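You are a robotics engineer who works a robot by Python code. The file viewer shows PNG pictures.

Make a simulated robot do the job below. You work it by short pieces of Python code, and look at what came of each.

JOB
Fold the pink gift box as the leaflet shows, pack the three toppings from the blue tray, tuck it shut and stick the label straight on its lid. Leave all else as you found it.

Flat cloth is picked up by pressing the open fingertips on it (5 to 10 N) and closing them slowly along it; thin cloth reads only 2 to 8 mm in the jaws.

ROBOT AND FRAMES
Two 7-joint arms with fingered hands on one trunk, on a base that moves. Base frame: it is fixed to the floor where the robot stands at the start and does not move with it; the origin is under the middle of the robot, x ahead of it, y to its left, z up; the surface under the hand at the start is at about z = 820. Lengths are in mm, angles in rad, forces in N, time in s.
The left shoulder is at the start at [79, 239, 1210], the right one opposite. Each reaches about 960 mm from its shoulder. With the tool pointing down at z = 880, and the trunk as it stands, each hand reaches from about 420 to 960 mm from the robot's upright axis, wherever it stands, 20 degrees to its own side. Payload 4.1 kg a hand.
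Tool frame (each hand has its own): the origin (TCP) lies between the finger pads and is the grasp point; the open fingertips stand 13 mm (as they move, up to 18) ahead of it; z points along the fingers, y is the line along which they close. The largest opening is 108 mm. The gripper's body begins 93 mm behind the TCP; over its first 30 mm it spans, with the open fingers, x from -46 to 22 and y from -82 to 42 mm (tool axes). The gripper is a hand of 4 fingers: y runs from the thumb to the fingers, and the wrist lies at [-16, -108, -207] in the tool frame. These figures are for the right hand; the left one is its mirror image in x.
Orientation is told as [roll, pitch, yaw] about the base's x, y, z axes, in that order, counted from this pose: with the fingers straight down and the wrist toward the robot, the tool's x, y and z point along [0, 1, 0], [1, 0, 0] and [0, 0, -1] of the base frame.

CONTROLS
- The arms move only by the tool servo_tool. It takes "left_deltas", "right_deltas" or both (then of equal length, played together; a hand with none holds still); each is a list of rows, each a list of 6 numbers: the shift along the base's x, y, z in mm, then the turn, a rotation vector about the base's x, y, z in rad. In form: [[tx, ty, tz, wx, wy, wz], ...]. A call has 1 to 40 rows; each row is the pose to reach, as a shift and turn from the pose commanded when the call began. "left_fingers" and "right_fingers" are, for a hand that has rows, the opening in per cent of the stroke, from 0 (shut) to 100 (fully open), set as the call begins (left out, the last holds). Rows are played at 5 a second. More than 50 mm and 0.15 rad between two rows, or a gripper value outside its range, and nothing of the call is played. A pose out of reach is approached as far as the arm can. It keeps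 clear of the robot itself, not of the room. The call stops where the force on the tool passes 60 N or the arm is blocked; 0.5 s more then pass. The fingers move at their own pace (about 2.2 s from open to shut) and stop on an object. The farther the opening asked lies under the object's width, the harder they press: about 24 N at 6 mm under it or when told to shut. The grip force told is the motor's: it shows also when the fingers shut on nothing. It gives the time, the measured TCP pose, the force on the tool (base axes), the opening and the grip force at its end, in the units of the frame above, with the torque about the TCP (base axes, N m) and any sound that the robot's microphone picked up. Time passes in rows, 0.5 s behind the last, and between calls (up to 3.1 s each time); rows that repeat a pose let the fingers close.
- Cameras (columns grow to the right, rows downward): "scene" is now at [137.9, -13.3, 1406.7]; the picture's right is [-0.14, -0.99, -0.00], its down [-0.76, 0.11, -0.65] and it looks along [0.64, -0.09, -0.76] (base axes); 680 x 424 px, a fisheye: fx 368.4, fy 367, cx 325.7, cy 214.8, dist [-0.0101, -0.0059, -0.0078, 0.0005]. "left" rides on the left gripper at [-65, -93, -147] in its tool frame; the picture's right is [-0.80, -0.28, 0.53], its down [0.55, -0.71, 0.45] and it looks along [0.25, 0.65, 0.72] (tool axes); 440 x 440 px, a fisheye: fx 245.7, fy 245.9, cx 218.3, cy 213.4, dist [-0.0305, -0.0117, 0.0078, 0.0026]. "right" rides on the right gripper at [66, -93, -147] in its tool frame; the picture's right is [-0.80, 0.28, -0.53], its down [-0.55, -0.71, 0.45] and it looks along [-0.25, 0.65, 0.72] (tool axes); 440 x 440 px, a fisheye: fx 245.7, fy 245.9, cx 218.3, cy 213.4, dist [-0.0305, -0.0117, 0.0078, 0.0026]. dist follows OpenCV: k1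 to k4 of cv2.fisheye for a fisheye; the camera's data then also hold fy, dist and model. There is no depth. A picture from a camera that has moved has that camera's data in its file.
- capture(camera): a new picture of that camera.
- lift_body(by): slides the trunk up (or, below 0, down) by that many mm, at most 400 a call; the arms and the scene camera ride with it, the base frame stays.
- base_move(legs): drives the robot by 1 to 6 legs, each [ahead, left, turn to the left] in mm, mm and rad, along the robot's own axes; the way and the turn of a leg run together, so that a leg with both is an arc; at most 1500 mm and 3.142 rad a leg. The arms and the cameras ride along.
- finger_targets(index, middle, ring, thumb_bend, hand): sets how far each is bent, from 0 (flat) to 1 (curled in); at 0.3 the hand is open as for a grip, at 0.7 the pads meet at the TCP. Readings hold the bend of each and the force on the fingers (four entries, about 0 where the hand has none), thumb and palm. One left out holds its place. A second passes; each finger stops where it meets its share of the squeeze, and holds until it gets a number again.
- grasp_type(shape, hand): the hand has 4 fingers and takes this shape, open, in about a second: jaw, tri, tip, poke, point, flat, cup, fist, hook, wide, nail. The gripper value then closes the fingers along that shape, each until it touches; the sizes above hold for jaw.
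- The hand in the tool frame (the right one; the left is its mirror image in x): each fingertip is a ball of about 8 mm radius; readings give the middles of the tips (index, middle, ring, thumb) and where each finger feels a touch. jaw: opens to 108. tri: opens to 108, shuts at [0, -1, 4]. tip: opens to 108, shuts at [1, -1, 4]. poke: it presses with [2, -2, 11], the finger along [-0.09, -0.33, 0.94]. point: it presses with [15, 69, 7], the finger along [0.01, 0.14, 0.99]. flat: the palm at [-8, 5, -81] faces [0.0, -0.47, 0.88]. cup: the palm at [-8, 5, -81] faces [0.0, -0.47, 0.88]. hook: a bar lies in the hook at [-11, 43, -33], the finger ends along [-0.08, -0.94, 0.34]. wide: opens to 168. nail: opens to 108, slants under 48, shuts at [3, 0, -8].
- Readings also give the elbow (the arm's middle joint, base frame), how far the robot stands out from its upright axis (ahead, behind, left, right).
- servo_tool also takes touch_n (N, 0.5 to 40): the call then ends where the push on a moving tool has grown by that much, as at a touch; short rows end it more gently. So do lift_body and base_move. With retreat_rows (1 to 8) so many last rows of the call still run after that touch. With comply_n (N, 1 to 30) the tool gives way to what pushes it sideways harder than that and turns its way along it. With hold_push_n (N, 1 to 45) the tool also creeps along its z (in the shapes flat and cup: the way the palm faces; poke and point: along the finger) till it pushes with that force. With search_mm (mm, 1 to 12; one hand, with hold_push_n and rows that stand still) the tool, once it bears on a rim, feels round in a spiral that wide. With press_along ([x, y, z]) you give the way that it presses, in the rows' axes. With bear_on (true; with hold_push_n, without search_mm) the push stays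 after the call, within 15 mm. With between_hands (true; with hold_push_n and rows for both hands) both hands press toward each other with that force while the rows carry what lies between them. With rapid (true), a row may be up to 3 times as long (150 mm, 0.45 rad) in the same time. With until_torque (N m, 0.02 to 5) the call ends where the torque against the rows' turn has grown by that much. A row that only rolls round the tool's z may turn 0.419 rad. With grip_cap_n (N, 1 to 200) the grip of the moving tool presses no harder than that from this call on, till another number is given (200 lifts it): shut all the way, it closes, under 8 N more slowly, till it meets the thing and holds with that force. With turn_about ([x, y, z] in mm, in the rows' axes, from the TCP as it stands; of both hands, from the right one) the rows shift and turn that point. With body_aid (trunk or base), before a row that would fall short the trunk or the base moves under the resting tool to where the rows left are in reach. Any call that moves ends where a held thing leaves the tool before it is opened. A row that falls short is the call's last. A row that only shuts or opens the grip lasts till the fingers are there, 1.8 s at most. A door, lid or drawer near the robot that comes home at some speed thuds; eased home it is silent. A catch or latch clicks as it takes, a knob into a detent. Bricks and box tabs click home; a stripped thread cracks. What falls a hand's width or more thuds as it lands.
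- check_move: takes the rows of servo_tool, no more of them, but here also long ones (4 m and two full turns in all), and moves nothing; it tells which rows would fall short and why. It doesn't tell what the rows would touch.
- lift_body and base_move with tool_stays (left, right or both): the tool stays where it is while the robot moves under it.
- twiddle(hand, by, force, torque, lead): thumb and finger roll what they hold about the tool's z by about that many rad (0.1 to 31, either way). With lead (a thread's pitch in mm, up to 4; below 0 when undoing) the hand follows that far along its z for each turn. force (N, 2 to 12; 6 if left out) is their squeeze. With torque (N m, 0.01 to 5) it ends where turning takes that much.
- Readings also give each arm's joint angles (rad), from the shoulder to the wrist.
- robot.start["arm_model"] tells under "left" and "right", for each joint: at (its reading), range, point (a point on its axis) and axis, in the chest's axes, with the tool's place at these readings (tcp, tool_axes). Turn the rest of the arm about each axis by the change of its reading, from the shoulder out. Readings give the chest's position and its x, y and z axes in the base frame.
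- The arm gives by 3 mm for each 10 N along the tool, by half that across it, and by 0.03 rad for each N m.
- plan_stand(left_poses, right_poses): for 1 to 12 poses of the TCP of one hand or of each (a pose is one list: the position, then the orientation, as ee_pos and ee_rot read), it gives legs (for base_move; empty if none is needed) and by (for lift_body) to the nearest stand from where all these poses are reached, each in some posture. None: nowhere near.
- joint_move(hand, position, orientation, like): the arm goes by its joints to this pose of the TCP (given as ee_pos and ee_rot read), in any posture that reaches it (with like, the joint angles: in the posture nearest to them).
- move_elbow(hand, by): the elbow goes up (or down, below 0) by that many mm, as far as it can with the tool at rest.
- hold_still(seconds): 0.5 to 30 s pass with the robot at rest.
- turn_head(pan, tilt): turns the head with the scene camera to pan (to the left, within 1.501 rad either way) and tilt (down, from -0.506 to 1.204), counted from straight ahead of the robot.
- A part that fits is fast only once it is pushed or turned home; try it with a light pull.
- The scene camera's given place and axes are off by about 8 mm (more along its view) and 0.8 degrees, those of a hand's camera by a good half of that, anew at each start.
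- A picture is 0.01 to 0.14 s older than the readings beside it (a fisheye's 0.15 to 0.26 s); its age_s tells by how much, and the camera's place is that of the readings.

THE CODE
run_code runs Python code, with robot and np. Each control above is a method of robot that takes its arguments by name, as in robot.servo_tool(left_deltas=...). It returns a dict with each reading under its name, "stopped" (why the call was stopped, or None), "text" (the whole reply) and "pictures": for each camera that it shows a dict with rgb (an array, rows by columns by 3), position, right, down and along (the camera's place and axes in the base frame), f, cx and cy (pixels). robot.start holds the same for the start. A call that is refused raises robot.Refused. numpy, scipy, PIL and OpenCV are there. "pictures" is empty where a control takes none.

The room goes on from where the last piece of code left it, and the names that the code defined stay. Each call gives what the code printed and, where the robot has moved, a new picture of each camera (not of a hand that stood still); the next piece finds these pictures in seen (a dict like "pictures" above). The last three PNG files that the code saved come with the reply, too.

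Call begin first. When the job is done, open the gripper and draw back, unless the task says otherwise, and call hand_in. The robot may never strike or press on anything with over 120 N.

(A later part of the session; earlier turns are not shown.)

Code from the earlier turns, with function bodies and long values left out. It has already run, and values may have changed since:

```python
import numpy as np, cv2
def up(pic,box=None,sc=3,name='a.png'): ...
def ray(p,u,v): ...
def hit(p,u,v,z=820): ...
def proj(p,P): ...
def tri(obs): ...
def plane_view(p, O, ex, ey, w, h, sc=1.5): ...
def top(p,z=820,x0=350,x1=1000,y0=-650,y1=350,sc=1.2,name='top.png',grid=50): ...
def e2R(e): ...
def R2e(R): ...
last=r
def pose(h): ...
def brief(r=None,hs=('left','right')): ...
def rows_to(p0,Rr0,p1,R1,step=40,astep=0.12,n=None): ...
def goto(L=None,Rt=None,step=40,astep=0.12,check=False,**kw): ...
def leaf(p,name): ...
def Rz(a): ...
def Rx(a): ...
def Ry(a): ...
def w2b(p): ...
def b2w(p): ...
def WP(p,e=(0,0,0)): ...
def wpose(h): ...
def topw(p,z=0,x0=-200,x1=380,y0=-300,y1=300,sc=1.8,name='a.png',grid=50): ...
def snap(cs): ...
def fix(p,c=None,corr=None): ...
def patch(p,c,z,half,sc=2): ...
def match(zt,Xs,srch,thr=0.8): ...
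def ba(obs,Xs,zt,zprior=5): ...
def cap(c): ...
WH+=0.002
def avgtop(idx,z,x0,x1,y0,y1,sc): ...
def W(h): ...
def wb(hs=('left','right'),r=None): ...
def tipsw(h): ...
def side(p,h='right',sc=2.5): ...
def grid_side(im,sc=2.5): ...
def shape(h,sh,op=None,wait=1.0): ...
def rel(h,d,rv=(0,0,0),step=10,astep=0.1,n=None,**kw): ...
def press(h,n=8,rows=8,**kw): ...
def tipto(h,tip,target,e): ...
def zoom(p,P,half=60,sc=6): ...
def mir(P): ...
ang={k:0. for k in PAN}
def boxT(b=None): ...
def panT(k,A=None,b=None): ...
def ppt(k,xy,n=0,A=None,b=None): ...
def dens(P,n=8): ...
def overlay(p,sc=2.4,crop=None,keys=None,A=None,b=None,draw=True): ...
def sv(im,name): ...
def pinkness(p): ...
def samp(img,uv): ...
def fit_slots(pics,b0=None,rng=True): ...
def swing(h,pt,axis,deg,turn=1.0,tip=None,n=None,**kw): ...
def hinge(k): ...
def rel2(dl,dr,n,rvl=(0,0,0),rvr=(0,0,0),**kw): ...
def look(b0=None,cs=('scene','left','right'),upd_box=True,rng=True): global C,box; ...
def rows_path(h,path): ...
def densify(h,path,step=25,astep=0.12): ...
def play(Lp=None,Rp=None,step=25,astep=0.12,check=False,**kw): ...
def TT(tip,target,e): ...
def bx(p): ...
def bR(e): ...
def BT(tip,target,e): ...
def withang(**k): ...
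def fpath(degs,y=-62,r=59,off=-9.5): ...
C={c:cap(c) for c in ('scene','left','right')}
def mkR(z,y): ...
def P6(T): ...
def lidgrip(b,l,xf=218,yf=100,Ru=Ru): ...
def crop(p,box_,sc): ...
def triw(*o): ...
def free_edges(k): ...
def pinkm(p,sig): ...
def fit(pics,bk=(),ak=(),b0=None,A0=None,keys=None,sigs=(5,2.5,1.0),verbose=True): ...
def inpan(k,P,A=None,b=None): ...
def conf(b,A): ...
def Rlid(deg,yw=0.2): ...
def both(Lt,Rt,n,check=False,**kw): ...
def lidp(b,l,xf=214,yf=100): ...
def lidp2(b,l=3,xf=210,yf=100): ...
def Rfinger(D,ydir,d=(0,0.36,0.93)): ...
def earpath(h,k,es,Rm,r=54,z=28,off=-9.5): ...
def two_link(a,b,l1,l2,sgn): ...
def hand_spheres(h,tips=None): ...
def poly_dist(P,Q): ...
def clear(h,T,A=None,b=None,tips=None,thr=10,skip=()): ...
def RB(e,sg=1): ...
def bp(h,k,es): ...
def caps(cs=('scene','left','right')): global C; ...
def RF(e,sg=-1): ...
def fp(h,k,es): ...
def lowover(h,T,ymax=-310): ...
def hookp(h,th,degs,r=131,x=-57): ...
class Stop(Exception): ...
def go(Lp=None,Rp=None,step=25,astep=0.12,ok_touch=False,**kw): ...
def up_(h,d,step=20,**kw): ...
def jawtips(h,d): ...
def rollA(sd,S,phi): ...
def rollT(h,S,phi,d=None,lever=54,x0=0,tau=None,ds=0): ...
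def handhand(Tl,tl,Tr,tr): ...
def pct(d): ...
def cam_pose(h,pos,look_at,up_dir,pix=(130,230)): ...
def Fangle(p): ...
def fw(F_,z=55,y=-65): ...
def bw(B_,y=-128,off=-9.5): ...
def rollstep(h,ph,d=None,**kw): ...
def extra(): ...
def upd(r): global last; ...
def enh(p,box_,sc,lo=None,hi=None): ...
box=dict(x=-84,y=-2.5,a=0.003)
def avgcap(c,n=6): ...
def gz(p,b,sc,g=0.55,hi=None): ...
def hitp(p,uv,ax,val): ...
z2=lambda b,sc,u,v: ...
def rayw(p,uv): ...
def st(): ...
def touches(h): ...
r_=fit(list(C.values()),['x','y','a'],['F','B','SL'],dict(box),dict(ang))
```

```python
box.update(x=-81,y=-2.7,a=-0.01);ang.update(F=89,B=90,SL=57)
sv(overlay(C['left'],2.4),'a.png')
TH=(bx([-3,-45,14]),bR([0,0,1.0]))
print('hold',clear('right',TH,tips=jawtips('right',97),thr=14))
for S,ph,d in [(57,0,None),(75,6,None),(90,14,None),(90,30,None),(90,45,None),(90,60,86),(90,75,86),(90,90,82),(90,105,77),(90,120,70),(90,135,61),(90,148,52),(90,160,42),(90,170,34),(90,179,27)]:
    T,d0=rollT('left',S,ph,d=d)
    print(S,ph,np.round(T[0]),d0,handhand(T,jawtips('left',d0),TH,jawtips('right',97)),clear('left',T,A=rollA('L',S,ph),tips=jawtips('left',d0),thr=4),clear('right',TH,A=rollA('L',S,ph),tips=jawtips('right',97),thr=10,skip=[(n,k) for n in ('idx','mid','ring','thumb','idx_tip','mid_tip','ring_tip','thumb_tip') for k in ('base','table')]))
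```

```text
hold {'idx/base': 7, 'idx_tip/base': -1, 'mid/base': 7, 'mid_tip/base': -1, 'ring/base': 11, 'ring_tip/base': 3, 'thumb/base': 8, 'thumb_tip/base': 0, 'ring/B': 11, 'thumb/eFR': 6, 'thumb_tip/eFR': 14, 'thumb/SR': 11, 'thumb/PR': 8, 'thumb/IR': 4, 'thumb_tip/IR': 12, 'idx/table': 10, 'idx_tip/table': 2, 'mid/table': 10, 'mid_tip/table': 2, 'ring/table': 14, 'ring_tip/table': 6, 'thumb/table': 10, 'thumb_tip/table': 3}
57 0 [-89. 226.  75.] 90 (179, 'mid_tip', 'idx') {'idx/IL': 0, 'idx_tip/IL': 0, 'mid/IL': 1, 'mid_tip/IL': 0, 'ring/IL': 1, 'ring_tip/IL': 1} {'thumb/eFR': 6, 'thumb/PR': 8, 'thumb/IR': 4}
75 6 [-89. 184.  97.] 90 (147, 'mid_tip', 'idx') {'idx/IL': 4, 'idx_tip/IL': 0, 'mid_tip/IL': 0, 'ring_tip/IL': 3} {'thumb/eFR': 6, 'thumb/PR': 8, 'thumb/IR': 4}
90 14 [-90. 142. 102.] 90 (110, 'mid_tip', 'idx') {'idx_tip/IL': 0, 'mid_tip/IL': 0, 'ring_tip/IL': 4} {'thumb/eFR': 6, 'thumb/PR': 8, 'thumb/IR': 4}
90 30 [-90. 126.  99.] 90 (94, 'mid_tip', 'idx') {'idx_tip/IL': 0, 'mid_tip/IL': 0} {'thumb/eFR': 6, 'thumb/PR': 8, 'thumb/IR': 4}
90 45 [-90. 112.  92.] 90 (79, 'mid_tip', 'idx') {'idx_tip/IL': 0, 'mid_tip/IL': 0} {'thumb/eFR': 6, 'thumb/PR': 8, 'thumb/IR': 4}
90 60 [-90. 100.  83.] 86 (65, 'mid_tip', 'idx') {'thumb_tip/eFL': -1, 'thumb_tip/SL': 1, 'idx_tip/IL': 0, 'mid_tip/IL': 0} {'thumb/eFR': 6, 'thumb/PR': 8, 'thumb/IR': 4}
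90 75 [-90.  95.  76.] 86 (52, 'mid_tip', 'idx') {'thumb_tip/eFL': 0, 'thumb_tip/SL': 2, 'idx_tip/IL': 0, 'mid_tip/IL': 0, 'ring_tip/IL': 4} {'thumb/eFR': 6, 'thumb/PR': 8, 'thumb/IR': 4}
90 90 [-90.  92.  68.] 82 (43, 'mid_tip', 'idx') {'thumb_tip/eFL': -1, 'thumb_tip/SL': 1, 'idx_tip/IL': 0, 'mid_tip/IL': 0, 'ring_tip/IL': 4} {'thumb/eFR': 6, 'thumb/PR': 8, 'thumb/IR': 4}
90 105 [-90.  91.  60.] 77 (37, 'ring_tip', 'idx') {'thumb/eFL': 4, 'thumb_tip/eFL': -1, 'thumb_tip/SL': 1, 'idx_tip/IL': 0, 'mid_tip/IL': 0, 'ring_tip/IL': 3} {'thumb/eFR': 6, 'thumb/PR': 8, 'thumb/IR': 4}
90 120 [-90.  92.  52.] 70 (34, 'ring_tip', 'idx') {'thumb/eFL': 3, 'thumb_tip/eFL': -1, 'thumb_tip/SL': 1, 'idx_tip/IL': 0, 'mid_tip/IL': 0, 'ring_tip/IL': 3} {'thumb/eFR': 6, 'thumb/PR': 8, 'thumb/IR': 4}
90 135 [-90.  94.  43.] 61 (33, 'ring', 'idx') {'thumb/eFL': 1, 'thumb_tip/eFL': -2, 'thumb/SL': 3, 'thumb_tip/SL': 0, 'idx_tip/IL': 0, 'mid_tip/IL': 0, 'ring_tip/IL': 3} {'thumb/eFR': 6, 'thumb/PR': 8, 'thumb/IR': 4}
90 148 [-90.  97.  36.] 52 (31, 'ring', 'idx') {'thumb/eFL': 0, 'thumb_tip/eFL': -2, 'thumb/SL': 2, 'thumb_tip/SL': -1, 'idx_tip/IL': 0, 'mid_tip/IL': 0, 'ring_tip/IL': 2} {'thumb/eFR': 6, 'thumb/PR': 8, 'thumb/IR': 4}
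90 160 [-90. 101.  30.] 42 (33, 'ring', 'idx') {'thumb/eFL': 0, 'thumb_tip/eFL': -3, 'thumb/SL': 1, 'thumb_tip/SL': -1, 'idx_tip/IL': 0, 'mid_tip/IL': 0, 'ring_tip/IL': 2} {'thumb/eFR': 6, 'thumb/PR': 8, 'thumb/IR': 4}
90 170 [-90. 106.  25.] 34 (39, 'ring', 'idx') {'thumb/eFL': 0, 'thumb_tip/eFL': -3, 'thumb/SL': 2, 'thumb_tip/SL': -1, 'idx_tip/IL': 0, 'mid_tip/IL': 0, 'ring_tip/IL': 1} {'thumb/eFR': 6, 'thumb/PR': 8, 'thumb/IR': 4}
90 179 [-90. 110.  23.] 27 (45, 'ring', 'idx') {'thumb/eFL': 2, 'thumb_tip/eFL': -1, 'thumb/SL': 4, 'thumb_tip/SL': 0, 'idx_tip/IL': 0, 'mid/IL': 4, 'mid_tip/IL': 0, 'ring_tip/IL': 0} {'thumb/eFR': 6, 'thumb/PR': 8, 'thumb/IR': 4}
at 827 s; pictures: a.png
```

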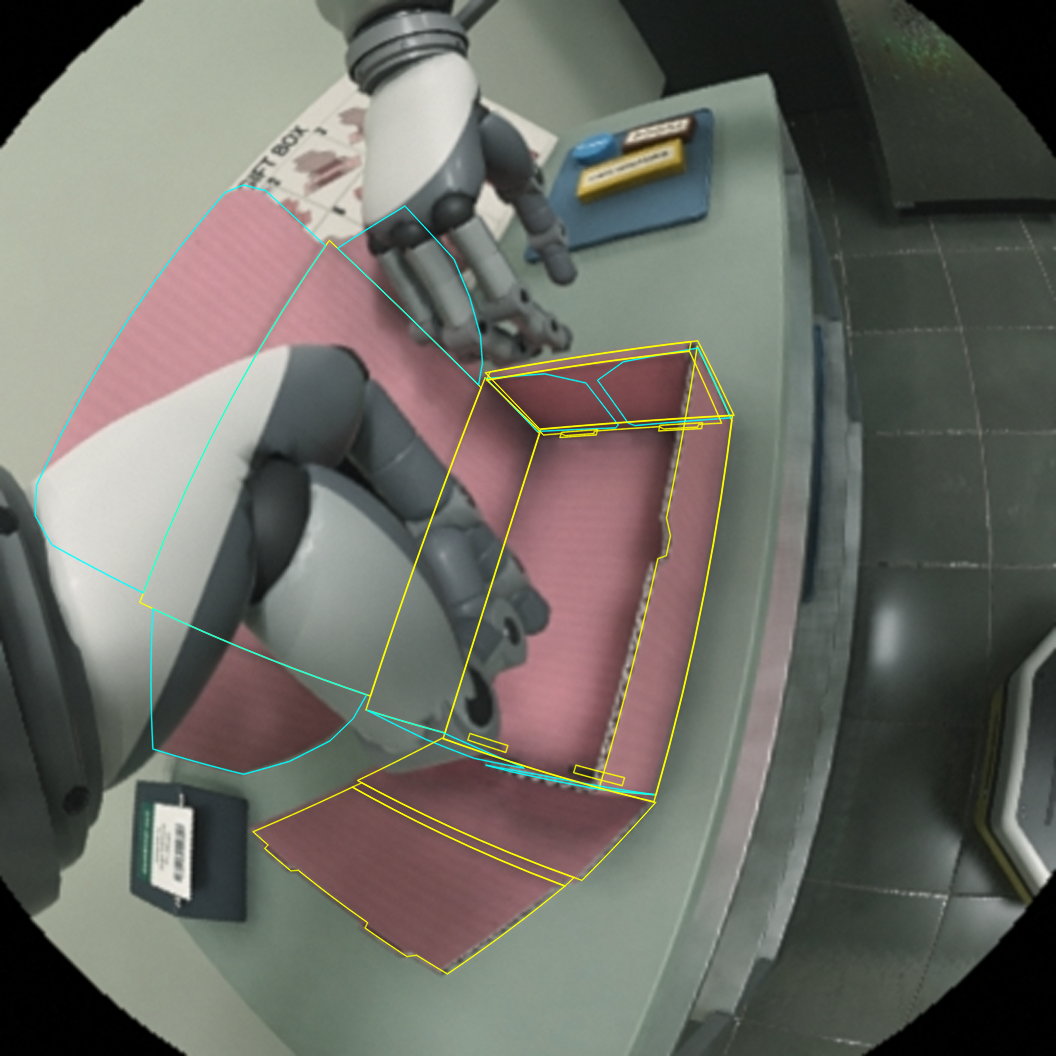

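```python
box.update(x=-81.5,y=-3.2,a=-0.008);ang.update(eFL=83,eBL=84)
shape('left','jaw',70)
T0,_=rollT('left',57,0)
TH=(bx([-3,-39,14]),bR([0,0,1.0]))
print(play(Lp=[(T0[0]+[0,-40,120],T0[1]),(T0[0]+[0,25,90],T0[1]),(T0[0]+[0,12,-5],T0[1])],check=True)[:300])
go(Lp=[(np.array([-120,130,200.]),e2R([0,0,-1.2])),(T0[0]+[0,25,100],T0[1])],Rp=[(TH[0]+[-8,0,110],TH[1])],right_fingers=70,step=25);wb()
go(Rp=[(TH[0]+[0,0,60],TH[1]),(TH[0]+[0,0,8],TH[1])],step=12,touch_n=6)
press('right',25,8);wb()
```

```text
every row is in reach
l [-89.5 251.  174.9] [ 0.003 -0.865 -1.577] F [0.2 0.3 0.3] w 77.3 ff [0.0, 0.0, 0.1, 0.0, 0.0, 0.1]
r [-93.3 -43.4 123.3] [-0.001  0.002  0.99 ] F [ 0.6 -0.1  0.2] w 75.6 ff [0.0, 0.0, 0.0, 0.1, 0.0, 0.0]
  t 834.5 stopped None ["left joints allow a turn about the tool's z of: [1.745, -2.094]", "right joints allow a turn about the tool's z of: [1.396, -3.142]"]
l [-90.9 250.2 175.6] [ 0.003 -0.868 -1.577] F [ 0.1 -0.3 -0.2] w 77.3 ff [0.0, 0.0, 0.0, 0.0, 0.1, 0.0]
r [-83.8 -39.8  15.3] [-0.007 -0.005  0.99 ] F [-2.   0.4 24. ] w 78.7 ff [1.3, 9.6, 0.1, 0.0, 13.5, 0.0]
  t 841.0 stopped None ["right joints allow a turn about the tool's z of: [2.269, -2.967]"]
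at 841 s; pictures: scene, right, left
```

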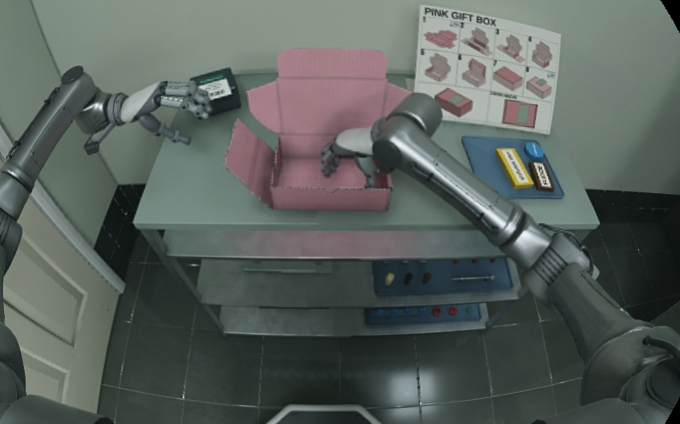

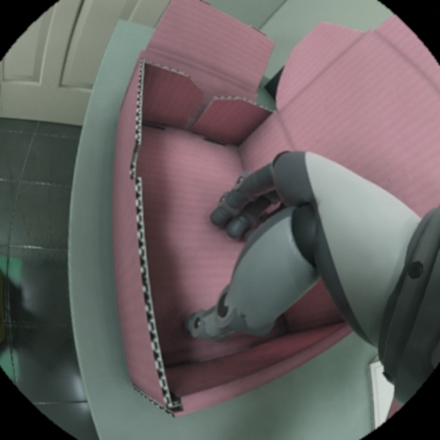

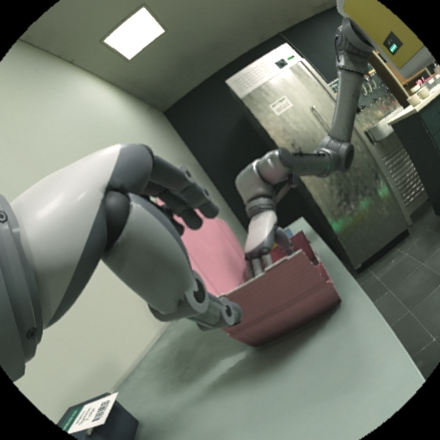

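```python
go(Lp=[(T0[0]+[0,25,0],T0[1]),(T0[0]+[0,4,-2],T0[1])],step=15);wb(('left',))
for S,ph in [(57,0),(75,6),(90,14),(90,30),(90,45)]:
    T,d0=rollT('left',S,ph)
    go(Lp=[T],step=5,astep=0.05,touch_n=9,ok_touch=True)
    tp=inpan('base',tipsw('left'))
    print(S,ph,last['left_finger forces'],np.round(Rz(-WH)@last['left_contact_force'],1),np.round(tp[1]),np.round(tp[3]),last['stopped'])
    if last['stopped']: break
caps()
sv(overlay(C['right'],4,(90,0,330,200),A=rollA('L',90,45)),'a.png')
sv(overlay(C['scene'],4,(160,30,420,230),A=rollA('L',90,45)),'b.png')
```

```text
l [-87.9 230.7  72.2] [ 0.004 -0.872 -1.58 ] F [ 0.3 -0.1 -0.3] w 77.3 ff [0.0, 0.0, 0.0, 0.0, 0.0, 0.0]
  t 843.9 stopped None ["left joints allow a turn about the tool's z of: [0.698, -2.443]"]
57 0 [0.0, 0.1, 0.0, 0.0, 0.0, 0.0] [-0.8 -0.  -0.5] [ -1. 198. 106.] [ -6. 257.  36.] None
75 6 [0.4, 0.0, 0.1, 0.0, 0.0, 0.0] [ 0.1  0.1 -0.2] [  1. 154. 128.] [ -4. 213.  58.] None
90 14 [0.6, 0.0, 0.0, 0.0, 0.0, 0.0] [-0.1  1.  -0.5] [  0. 113. 132.] [ -5. 172.  62.] None
90 30 [1.4, 0.0, 0.0, 0.0, 0.0, 0.0] [0.2 1.4 0.8] [  1.  98. 130.] [ -4. 157.  60.] None
90 45 [0.0, 2.1, 0.1, 0.0, 0.0, 0.0] [0.4 1.2 0.3] [ -0.  84. 122.] [ -4. 143.  54.] None
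at 852 s; pictures: scene, right, left, a.png, b.png
```

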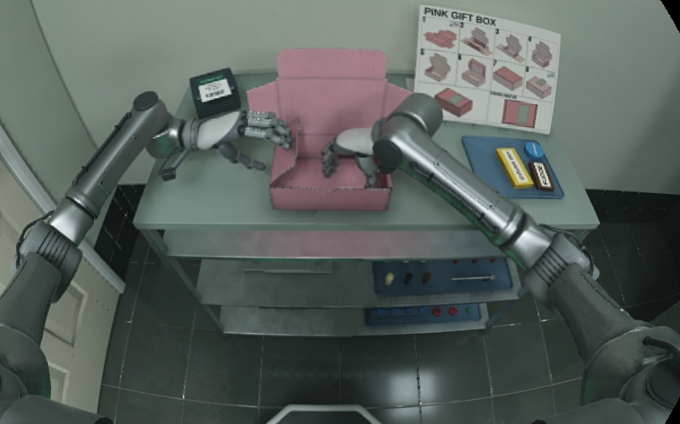

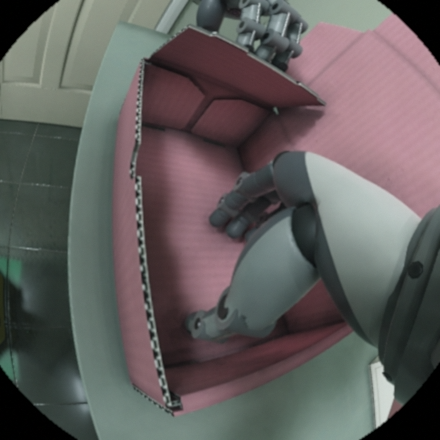

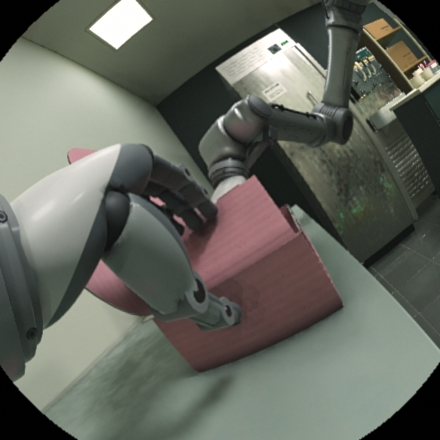

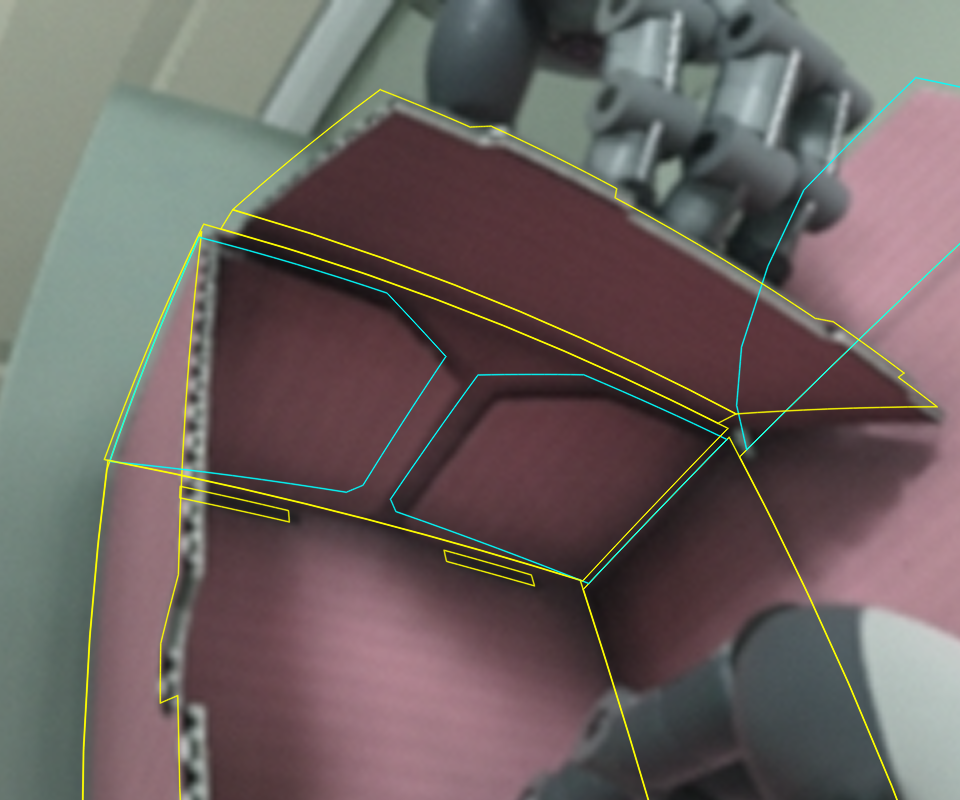

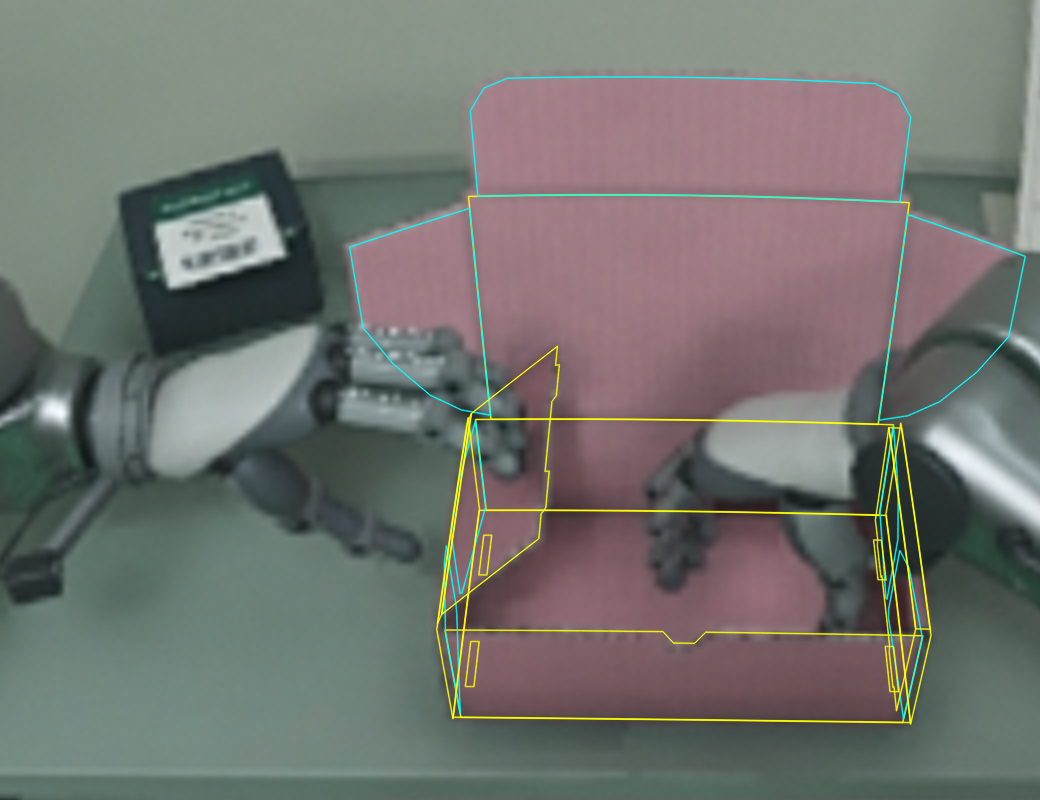

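```python
box.update(x=-80.5,y=-3.5)
for ph,d in [(60,86),(75,86),(90,82),(105,77),(120,70),(135,61),(148,52)]:
    f=rollstep('left',ph,d=d)
    if f>9 or last['stopped']: break
caps()
sv(overlay(C['right'],4,(90,0,330,200),A=rollA('L',90,ph),draw=False),'a.png')
sv(overlay(C['scene'],4,(160,30,420,230),A=rollA('L',90,ph)),'b.png')
```

```text
60 w 71.1 ff [0.1, 2.2, 0.1, 0.0, 0.0, 0.1] F [-0.4  1.2  0.8] mid [ 72. 113.] th [127.  47.] None []
75 w 71.4 ff [0.1, 1.5, 0.1, 0.0, 0.1, 0.0] F [0.1 0.7 2.2] mid [ 64. 103.] th [128.  46.] None []
90 w 59.1 ff [0.0, 1.6, 0.1, 0.1, 1.5, 0.1] F [0.5 2.  2.9] mid [61. 84.] th [124.  44.] None []
105 w 60.9 ff [0.2, 1.1, 0.1, 0.0, 0.0, 0.0] F [ 0.7 -0.3  2.4] mid [55. 72.] th [126.  41.] None []
120 w 49.6 ff [1.1, 0.2, 0.0, 0.0, 2.9, 0.0] F [-0.2  0.5  2.5] mid [61. 57.] th [123.  42.] None []
135 w 43.3 ff [1.9, 0.2, 0.4, 0.1, 3.5, 0.1] F [-0.5  1.4  3.7] mid [67. 44.] th [124.  37.] None []
148 w 37.5 ff [2.4, 0.0, 0.2, 0.0, 8.2, 0.0] F [-0.1  5.   5.7] mid [75. 35.] th [123.  34.] None []
at 862 s; pictures: scene, left, a.png, b.png
```

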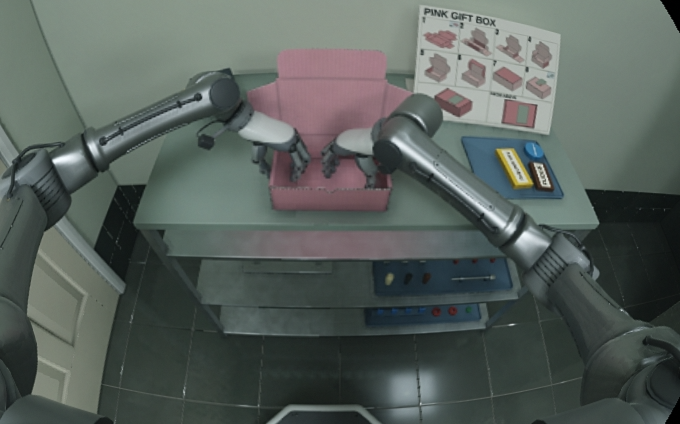

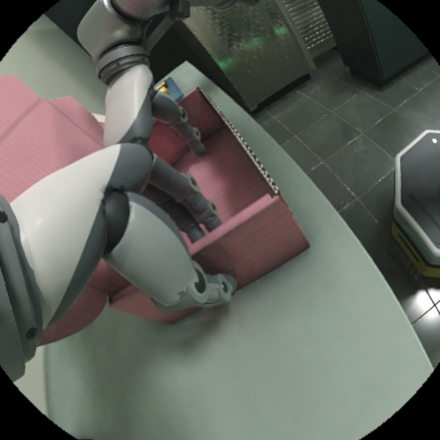

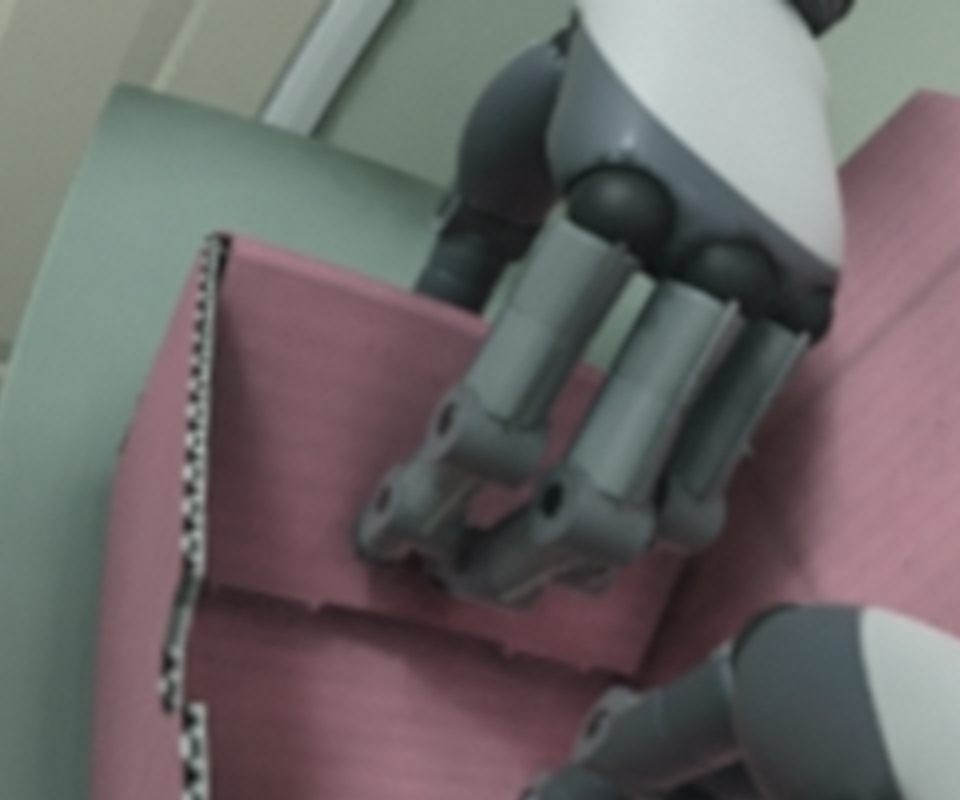

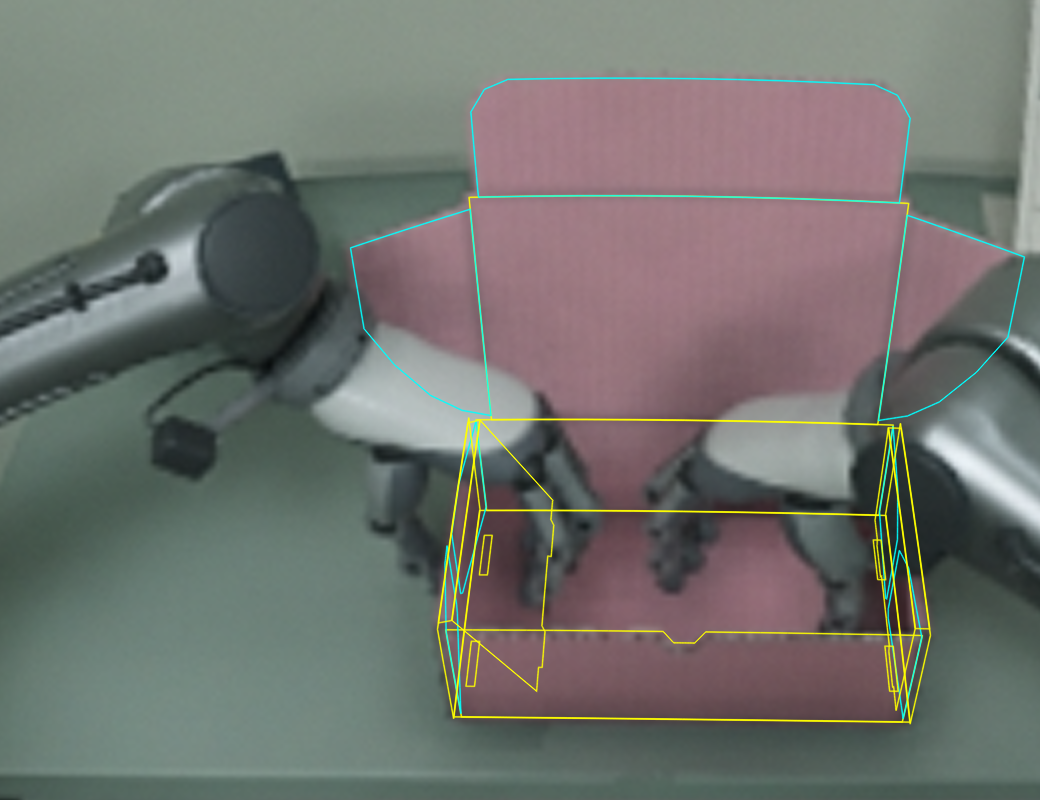

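```python
for ph,d,ds in [(160,42,3),(170,34,3),(179,27,3)]:
    f=rollstep('left',ph,d=d,ds=ds)
    if f>9 or last['stopped']: break
print(touches('left'))
caps()
sv(overlay(C['right'],4,(90,0,330,200),A=rollA('L',90,ph),draw=False),'a.png')
```

```text
160 w 30.1 ff [4.1, 0.4, 1.2, 0.0, 7.7, 0.1] F [-0.1  2.3  6.8] mid [84. 27.] th [123.  28.] None []
  >> stopped in row 3 (left hand) the force on the tool changed by as much as was asked; the commanded pose now lies on the row's line, as far along as the tool got
170 w 26.5 ff [5.0, 1.9, 2.0, 0.0, 7.0, 0.0] F [ 0.7 -1.2  2.8] mid [85. 27.] th [124.  27.] stopped in row 3 (left hand): the force on the tool changed by as much as was asked; the commanded pose now lies on the row's line, as far along as the tool got ["stopped in row 3 (left hand): the force on the tool changed by as much as was asked; the commanded pose now lies on the row's line, as far along as the tool got"]
[array([-98.1,  88.1,  25.1]), array([-79.4,  87.7,  24.7]), array([-61.2,  88.6,  29.1]), array([-88.9, 114.3,  27.9])]
at 866 s; pictures: scene, left, a.png
```

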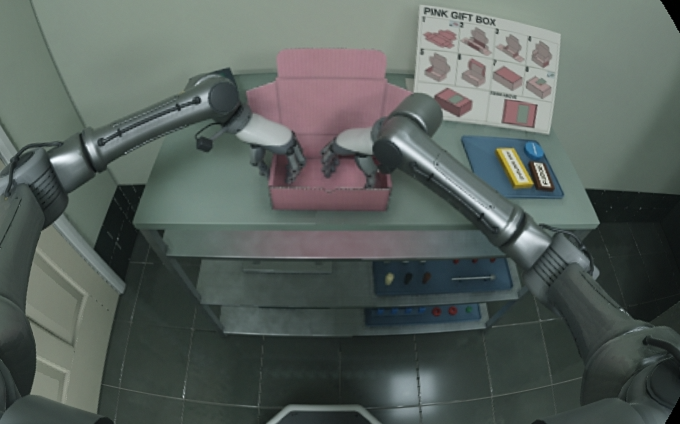

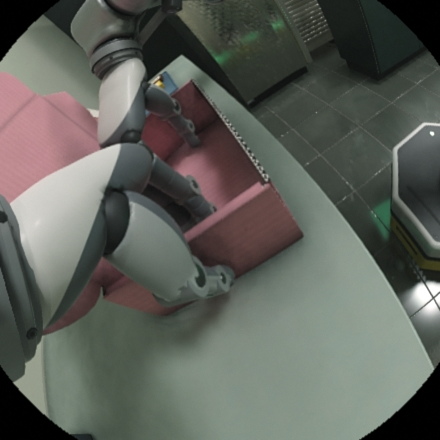

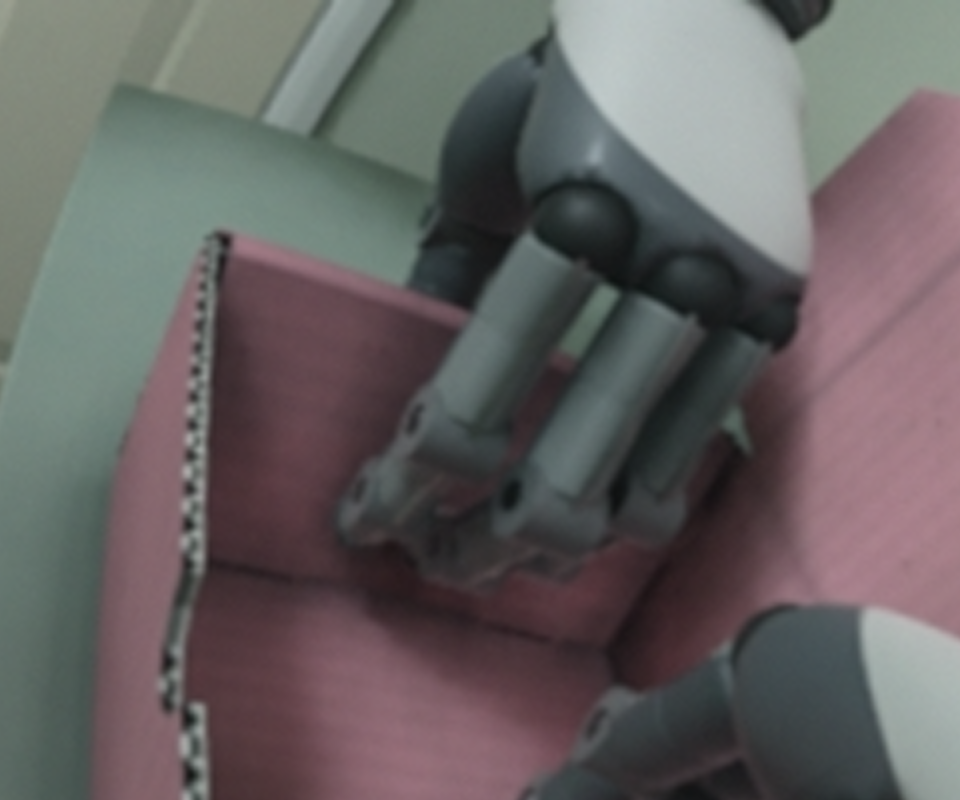

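```python
def stl(h): 
    t=touches(h); print('w',last[h+'_grip_width'],last[h+'_finger forces'],'F',np.round(Rz(-WH)@last[h+'_contact_force'],1),[None if x is None else np.round(inpan('base',x)[1:],0).tolist() for x in t],extra())
for d,dy in [(30,2),(26,2),(20,2)]:
    rel('left',[0,dy,0],n=4,left_fingers=pct(d),grip_cap_n=20);stl('left')
    if 'click' in last['text']: break
caps()
sv(overlay(C['right'],4,(90,0,330,200),A=rollA('L',90,ph),draw=False),'a.png')
```

```text
w 23.2 [11.5, 4.4, 3.0, 0.0, 15.2, 0.0] F [ 0.9 -4.   4.7] [[93.0, 26.0], [93.0, 26.0], [95.0, 30.0], [118.0, 28.0]] []
w 23.2 [12.7, 4.9, 3.6, 0.0, 15.0, 0.0] F [ 1.6 -4.7  3.5] [[95.0, 25.0], [95.0, 25.0], [96.0, 28.0], [120.0, 27.0]] []
w 23.3 [12.6, 5.2, 3.8, 0.1, 13.1, 0.0] F [ 2.6 -8.4  1.8] [[95.0, 26.0], [95.0, 25.0], [96.0, 29.0], [118.0, 28.0]] []
at 870 s; pictures: scene, a.png
```

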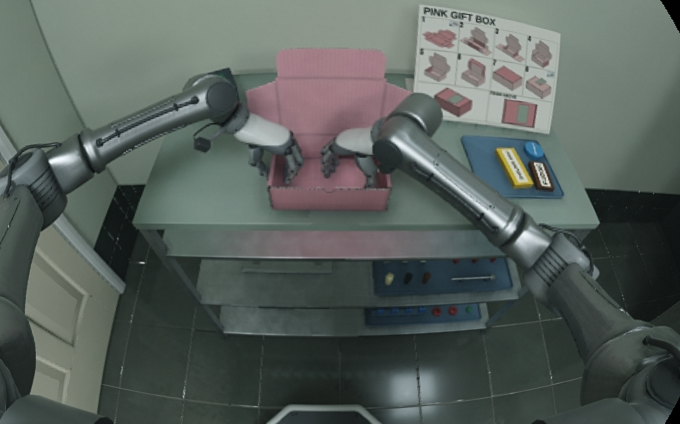

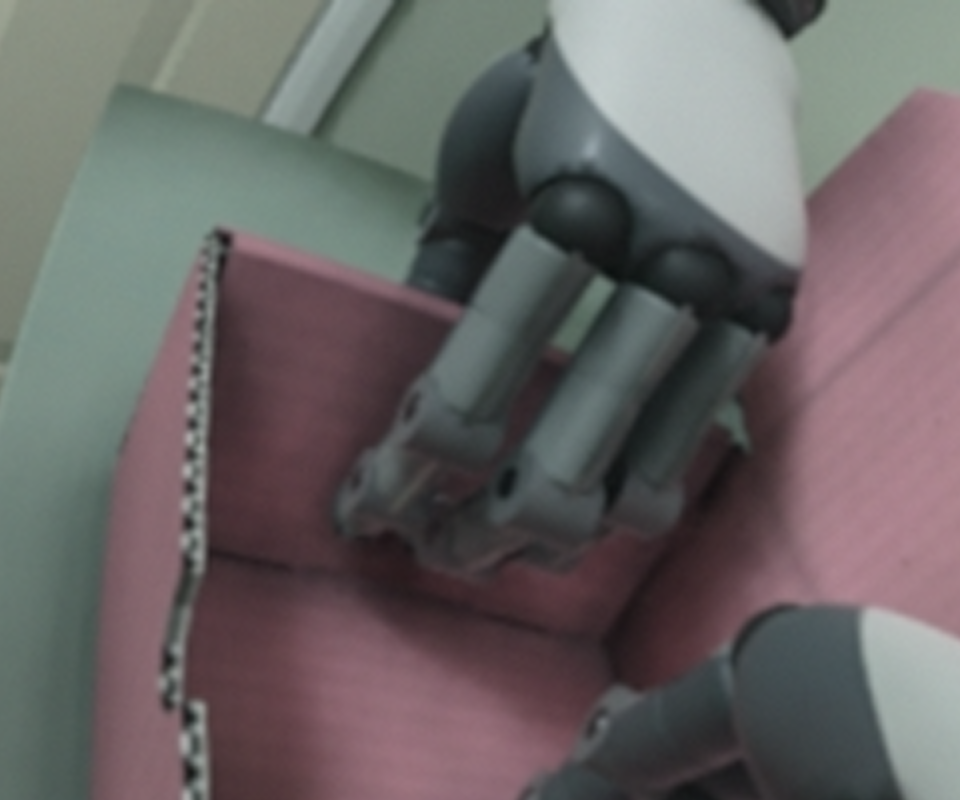

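```python
rel('left',[0,-1,2.5],n=4,left_fingers=0,grip_cap_n=200);stl('left')
for i in range(2):
    if 'click' in last['text'] or last['left_grip_width']<17: break
    rel('left',[0,0,2],n=4);stl('left')
caps()
sv(overlay(C['right'],4,(90,0,330,200),A=rollA('L',90,ph),draw=False),'a.png')
```

```text
w 20.1 [11.7, 4.5, 3.1, 0.0, 14.9, 0.0] F [ 2.6 -3.9  0.7] [[99.0, 26.0], [99.0, 26.0], [99.0, 29.0], [119.0, 28.0]] []
w 17.5 [10.3, 4.2, 2.1, 0.0, 14.3, 0.0] F [ 2.6 -3.   0.1] [[103.0, 25.0], [103.0, 26.0], [102.0, 29.0], [117.0, 27.0]] []
w 10.7 [8.1, 4.1, 1.9, 0.0, 15.7, 0.0] F [ 1.6  1.  -3.2] [[109.0, 27.0], [109.0, 28.0], [109.0, 30.0], [118.0, 28.0]] []
at 875 s; pictures: scene, left, a.png
```

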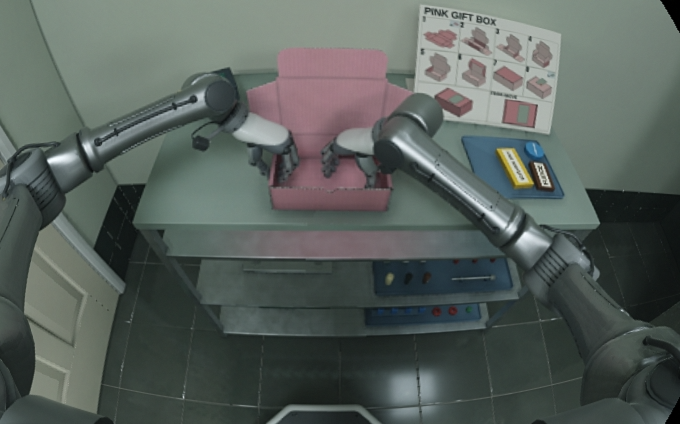

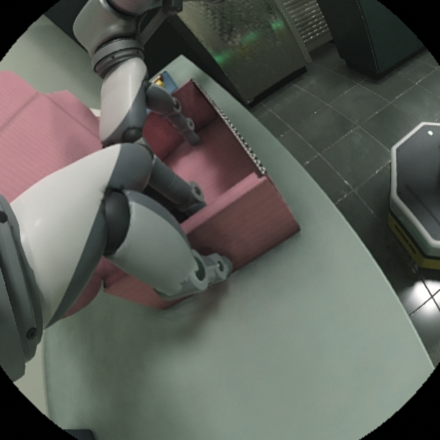

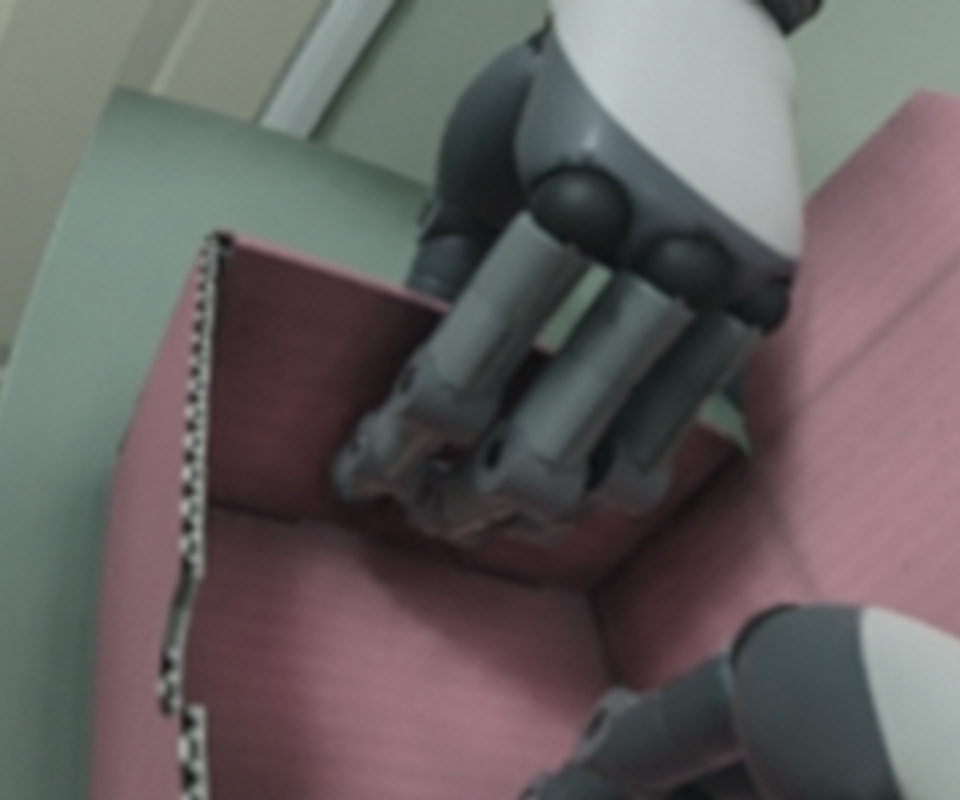

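```python
rel('left',[0,0,-5],n=4);stl('left')
if 'click' not in last['text']:
    upd(robot.servo_tool(left_deltas=[[0]*6]*6,left_fingers=0,grip_cap_n=4));stl('left')
if 'click' not in last['text']:
    rel('left',[0,0,-3],n=4);stl('left')
```

```text
w 9.6 [8.6, 3.9, 4.1, 0.1, 19.0, 0.0] F [-1.   2.6 -0.1] [[108.0, 27.0], [109.0, 28.0], [109.0, 30.0], [119.0, 29.0]] []
  >> heard click, click
  SOUND: heard: click, click
w 8.8 [0.8, 0.1, 1.5, 0.0, 3.5, 0.1] F [-1.7  1.5  2.1] [[108.0, 27.0], None, [107.0, 31.0], [117.0, 28.0]] ['heard: click, click']
at 878 s; pictures: scene
```

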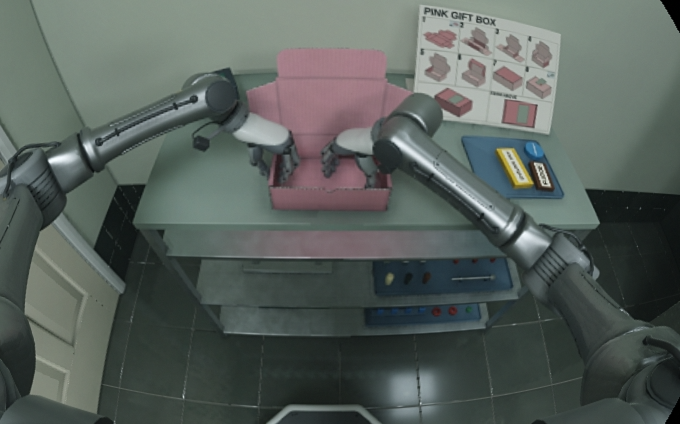

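```python
upd(robot.servo_tool(left_deltas=[[0]*6]*6,left_fingers=30,grip_cap_n=200));stl('left')
up_('left',[-8,0,85],step=15)
go(Lp=[(np.array([-110,200,190.]),bR([0,-0.7,-1.57]))],step=25);wb()
ang.update(SL=90,PL=90,IL=90,eFL=90,eBL=90,eFR=90,eBR=90,F=89.5,B=90)
caps()
sv(overlay(C['right'],2.4),'a.png')
sv(overlay(C['scene'],4,(160,30,420,230)),'b.png')
print(tipsw('right'))
```

```text
>> heard click, click
  SOUND: heard: click, click
w 33.7 [0.0, 0.0, 0.0, 0.0, 0.1, 0.1] F [-0.7  0.3  0.2] [None, None, None, None] ['heard: click, click']
l [-108.5  201.2  190.8] [ 0.003 -0.7   -1.582] F [ 0.3 -0.  -0.7] w 33.7 ff [0.0, 0.0, 0.1, 0.0, 0.0, 0.0]
r [-83.2 -39.7  14.9] [-0.007 -0.013  0.992] F [ 0.1 -0.6 24.7] w 73.1 ff [8.1, 4.8, 0.0, 0.0, 11.5, 0.0]
  t 883.4 stopped None ["left joints allow a turn about the tool's z of: [2.269, -0.873]"]
[[ -65.7768698     2.47502478   10.52342319]
 [ -50.9659424    -8.66028094   12.03715904]
 [ -34.32198163  -16.60177751   15.39739746]
 [-103.84511572  -80.79211802   12.14255315]]
at 884 s; pictures: scene, left, a.png, b.png
```

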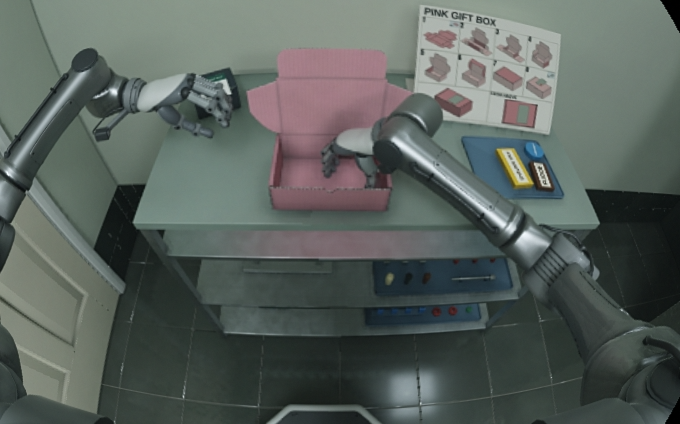

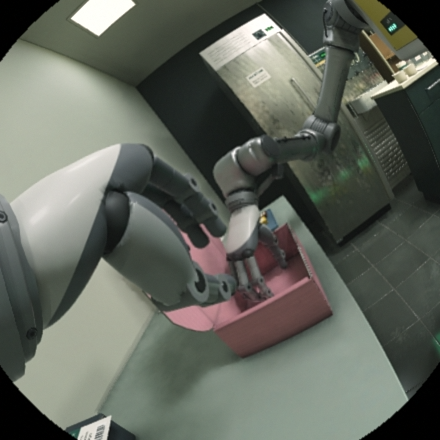

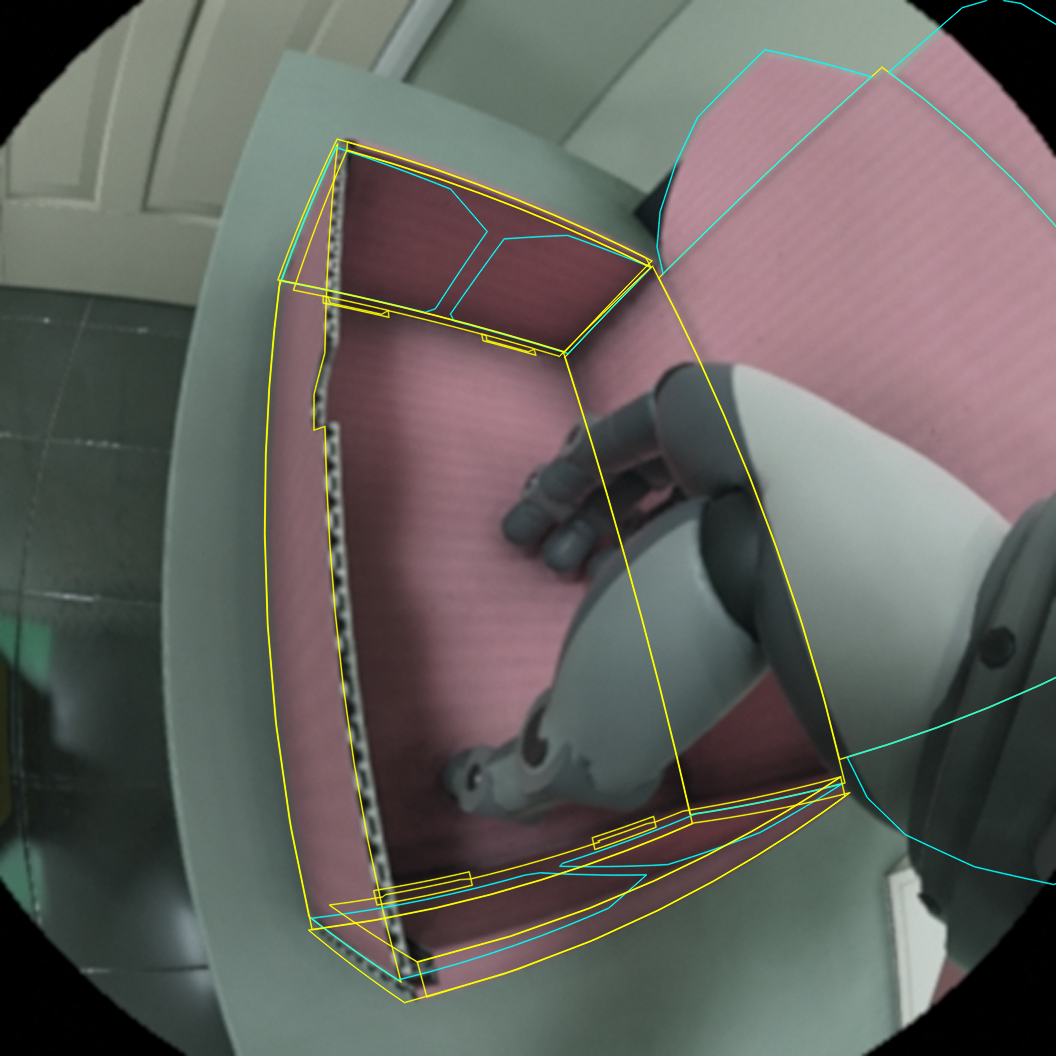

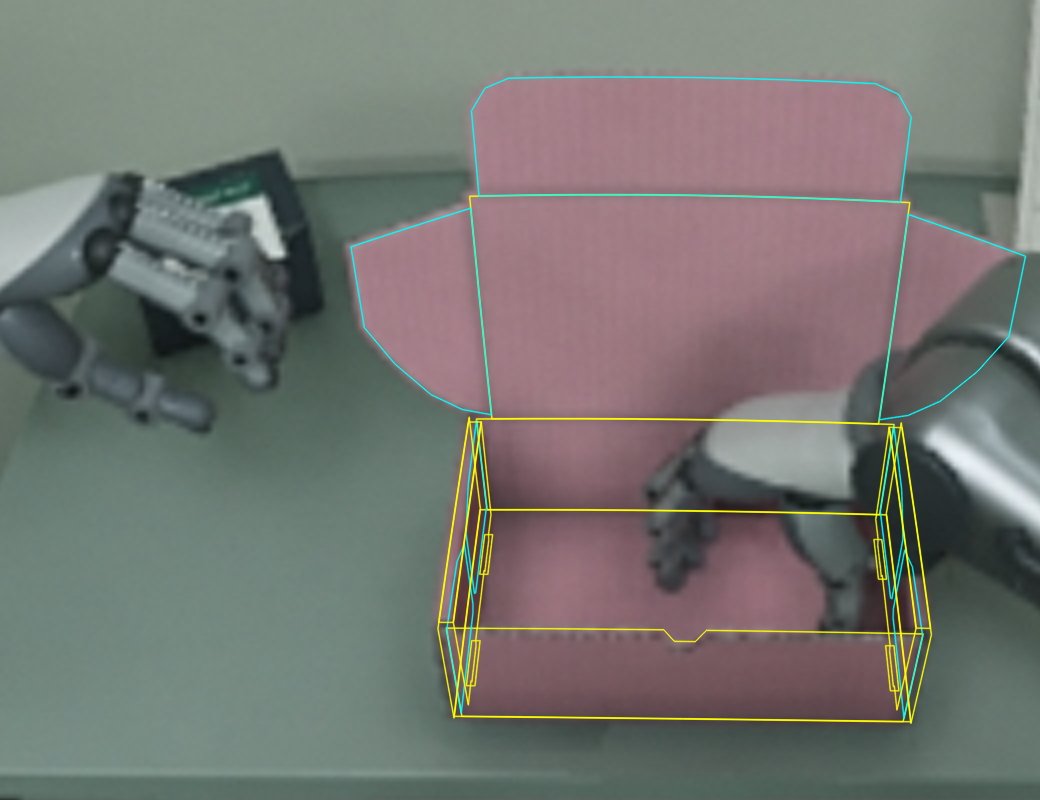

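```python
pr=avgcap('right',8)
sv(gz(pr,(125,45,285,175),8,g=0.6),'a.png')
sv(gz(pr,(120,300,360,425),5,g=0.6),'b.png')
```

```text
at 884 s; pictures: a.png, b.png
```

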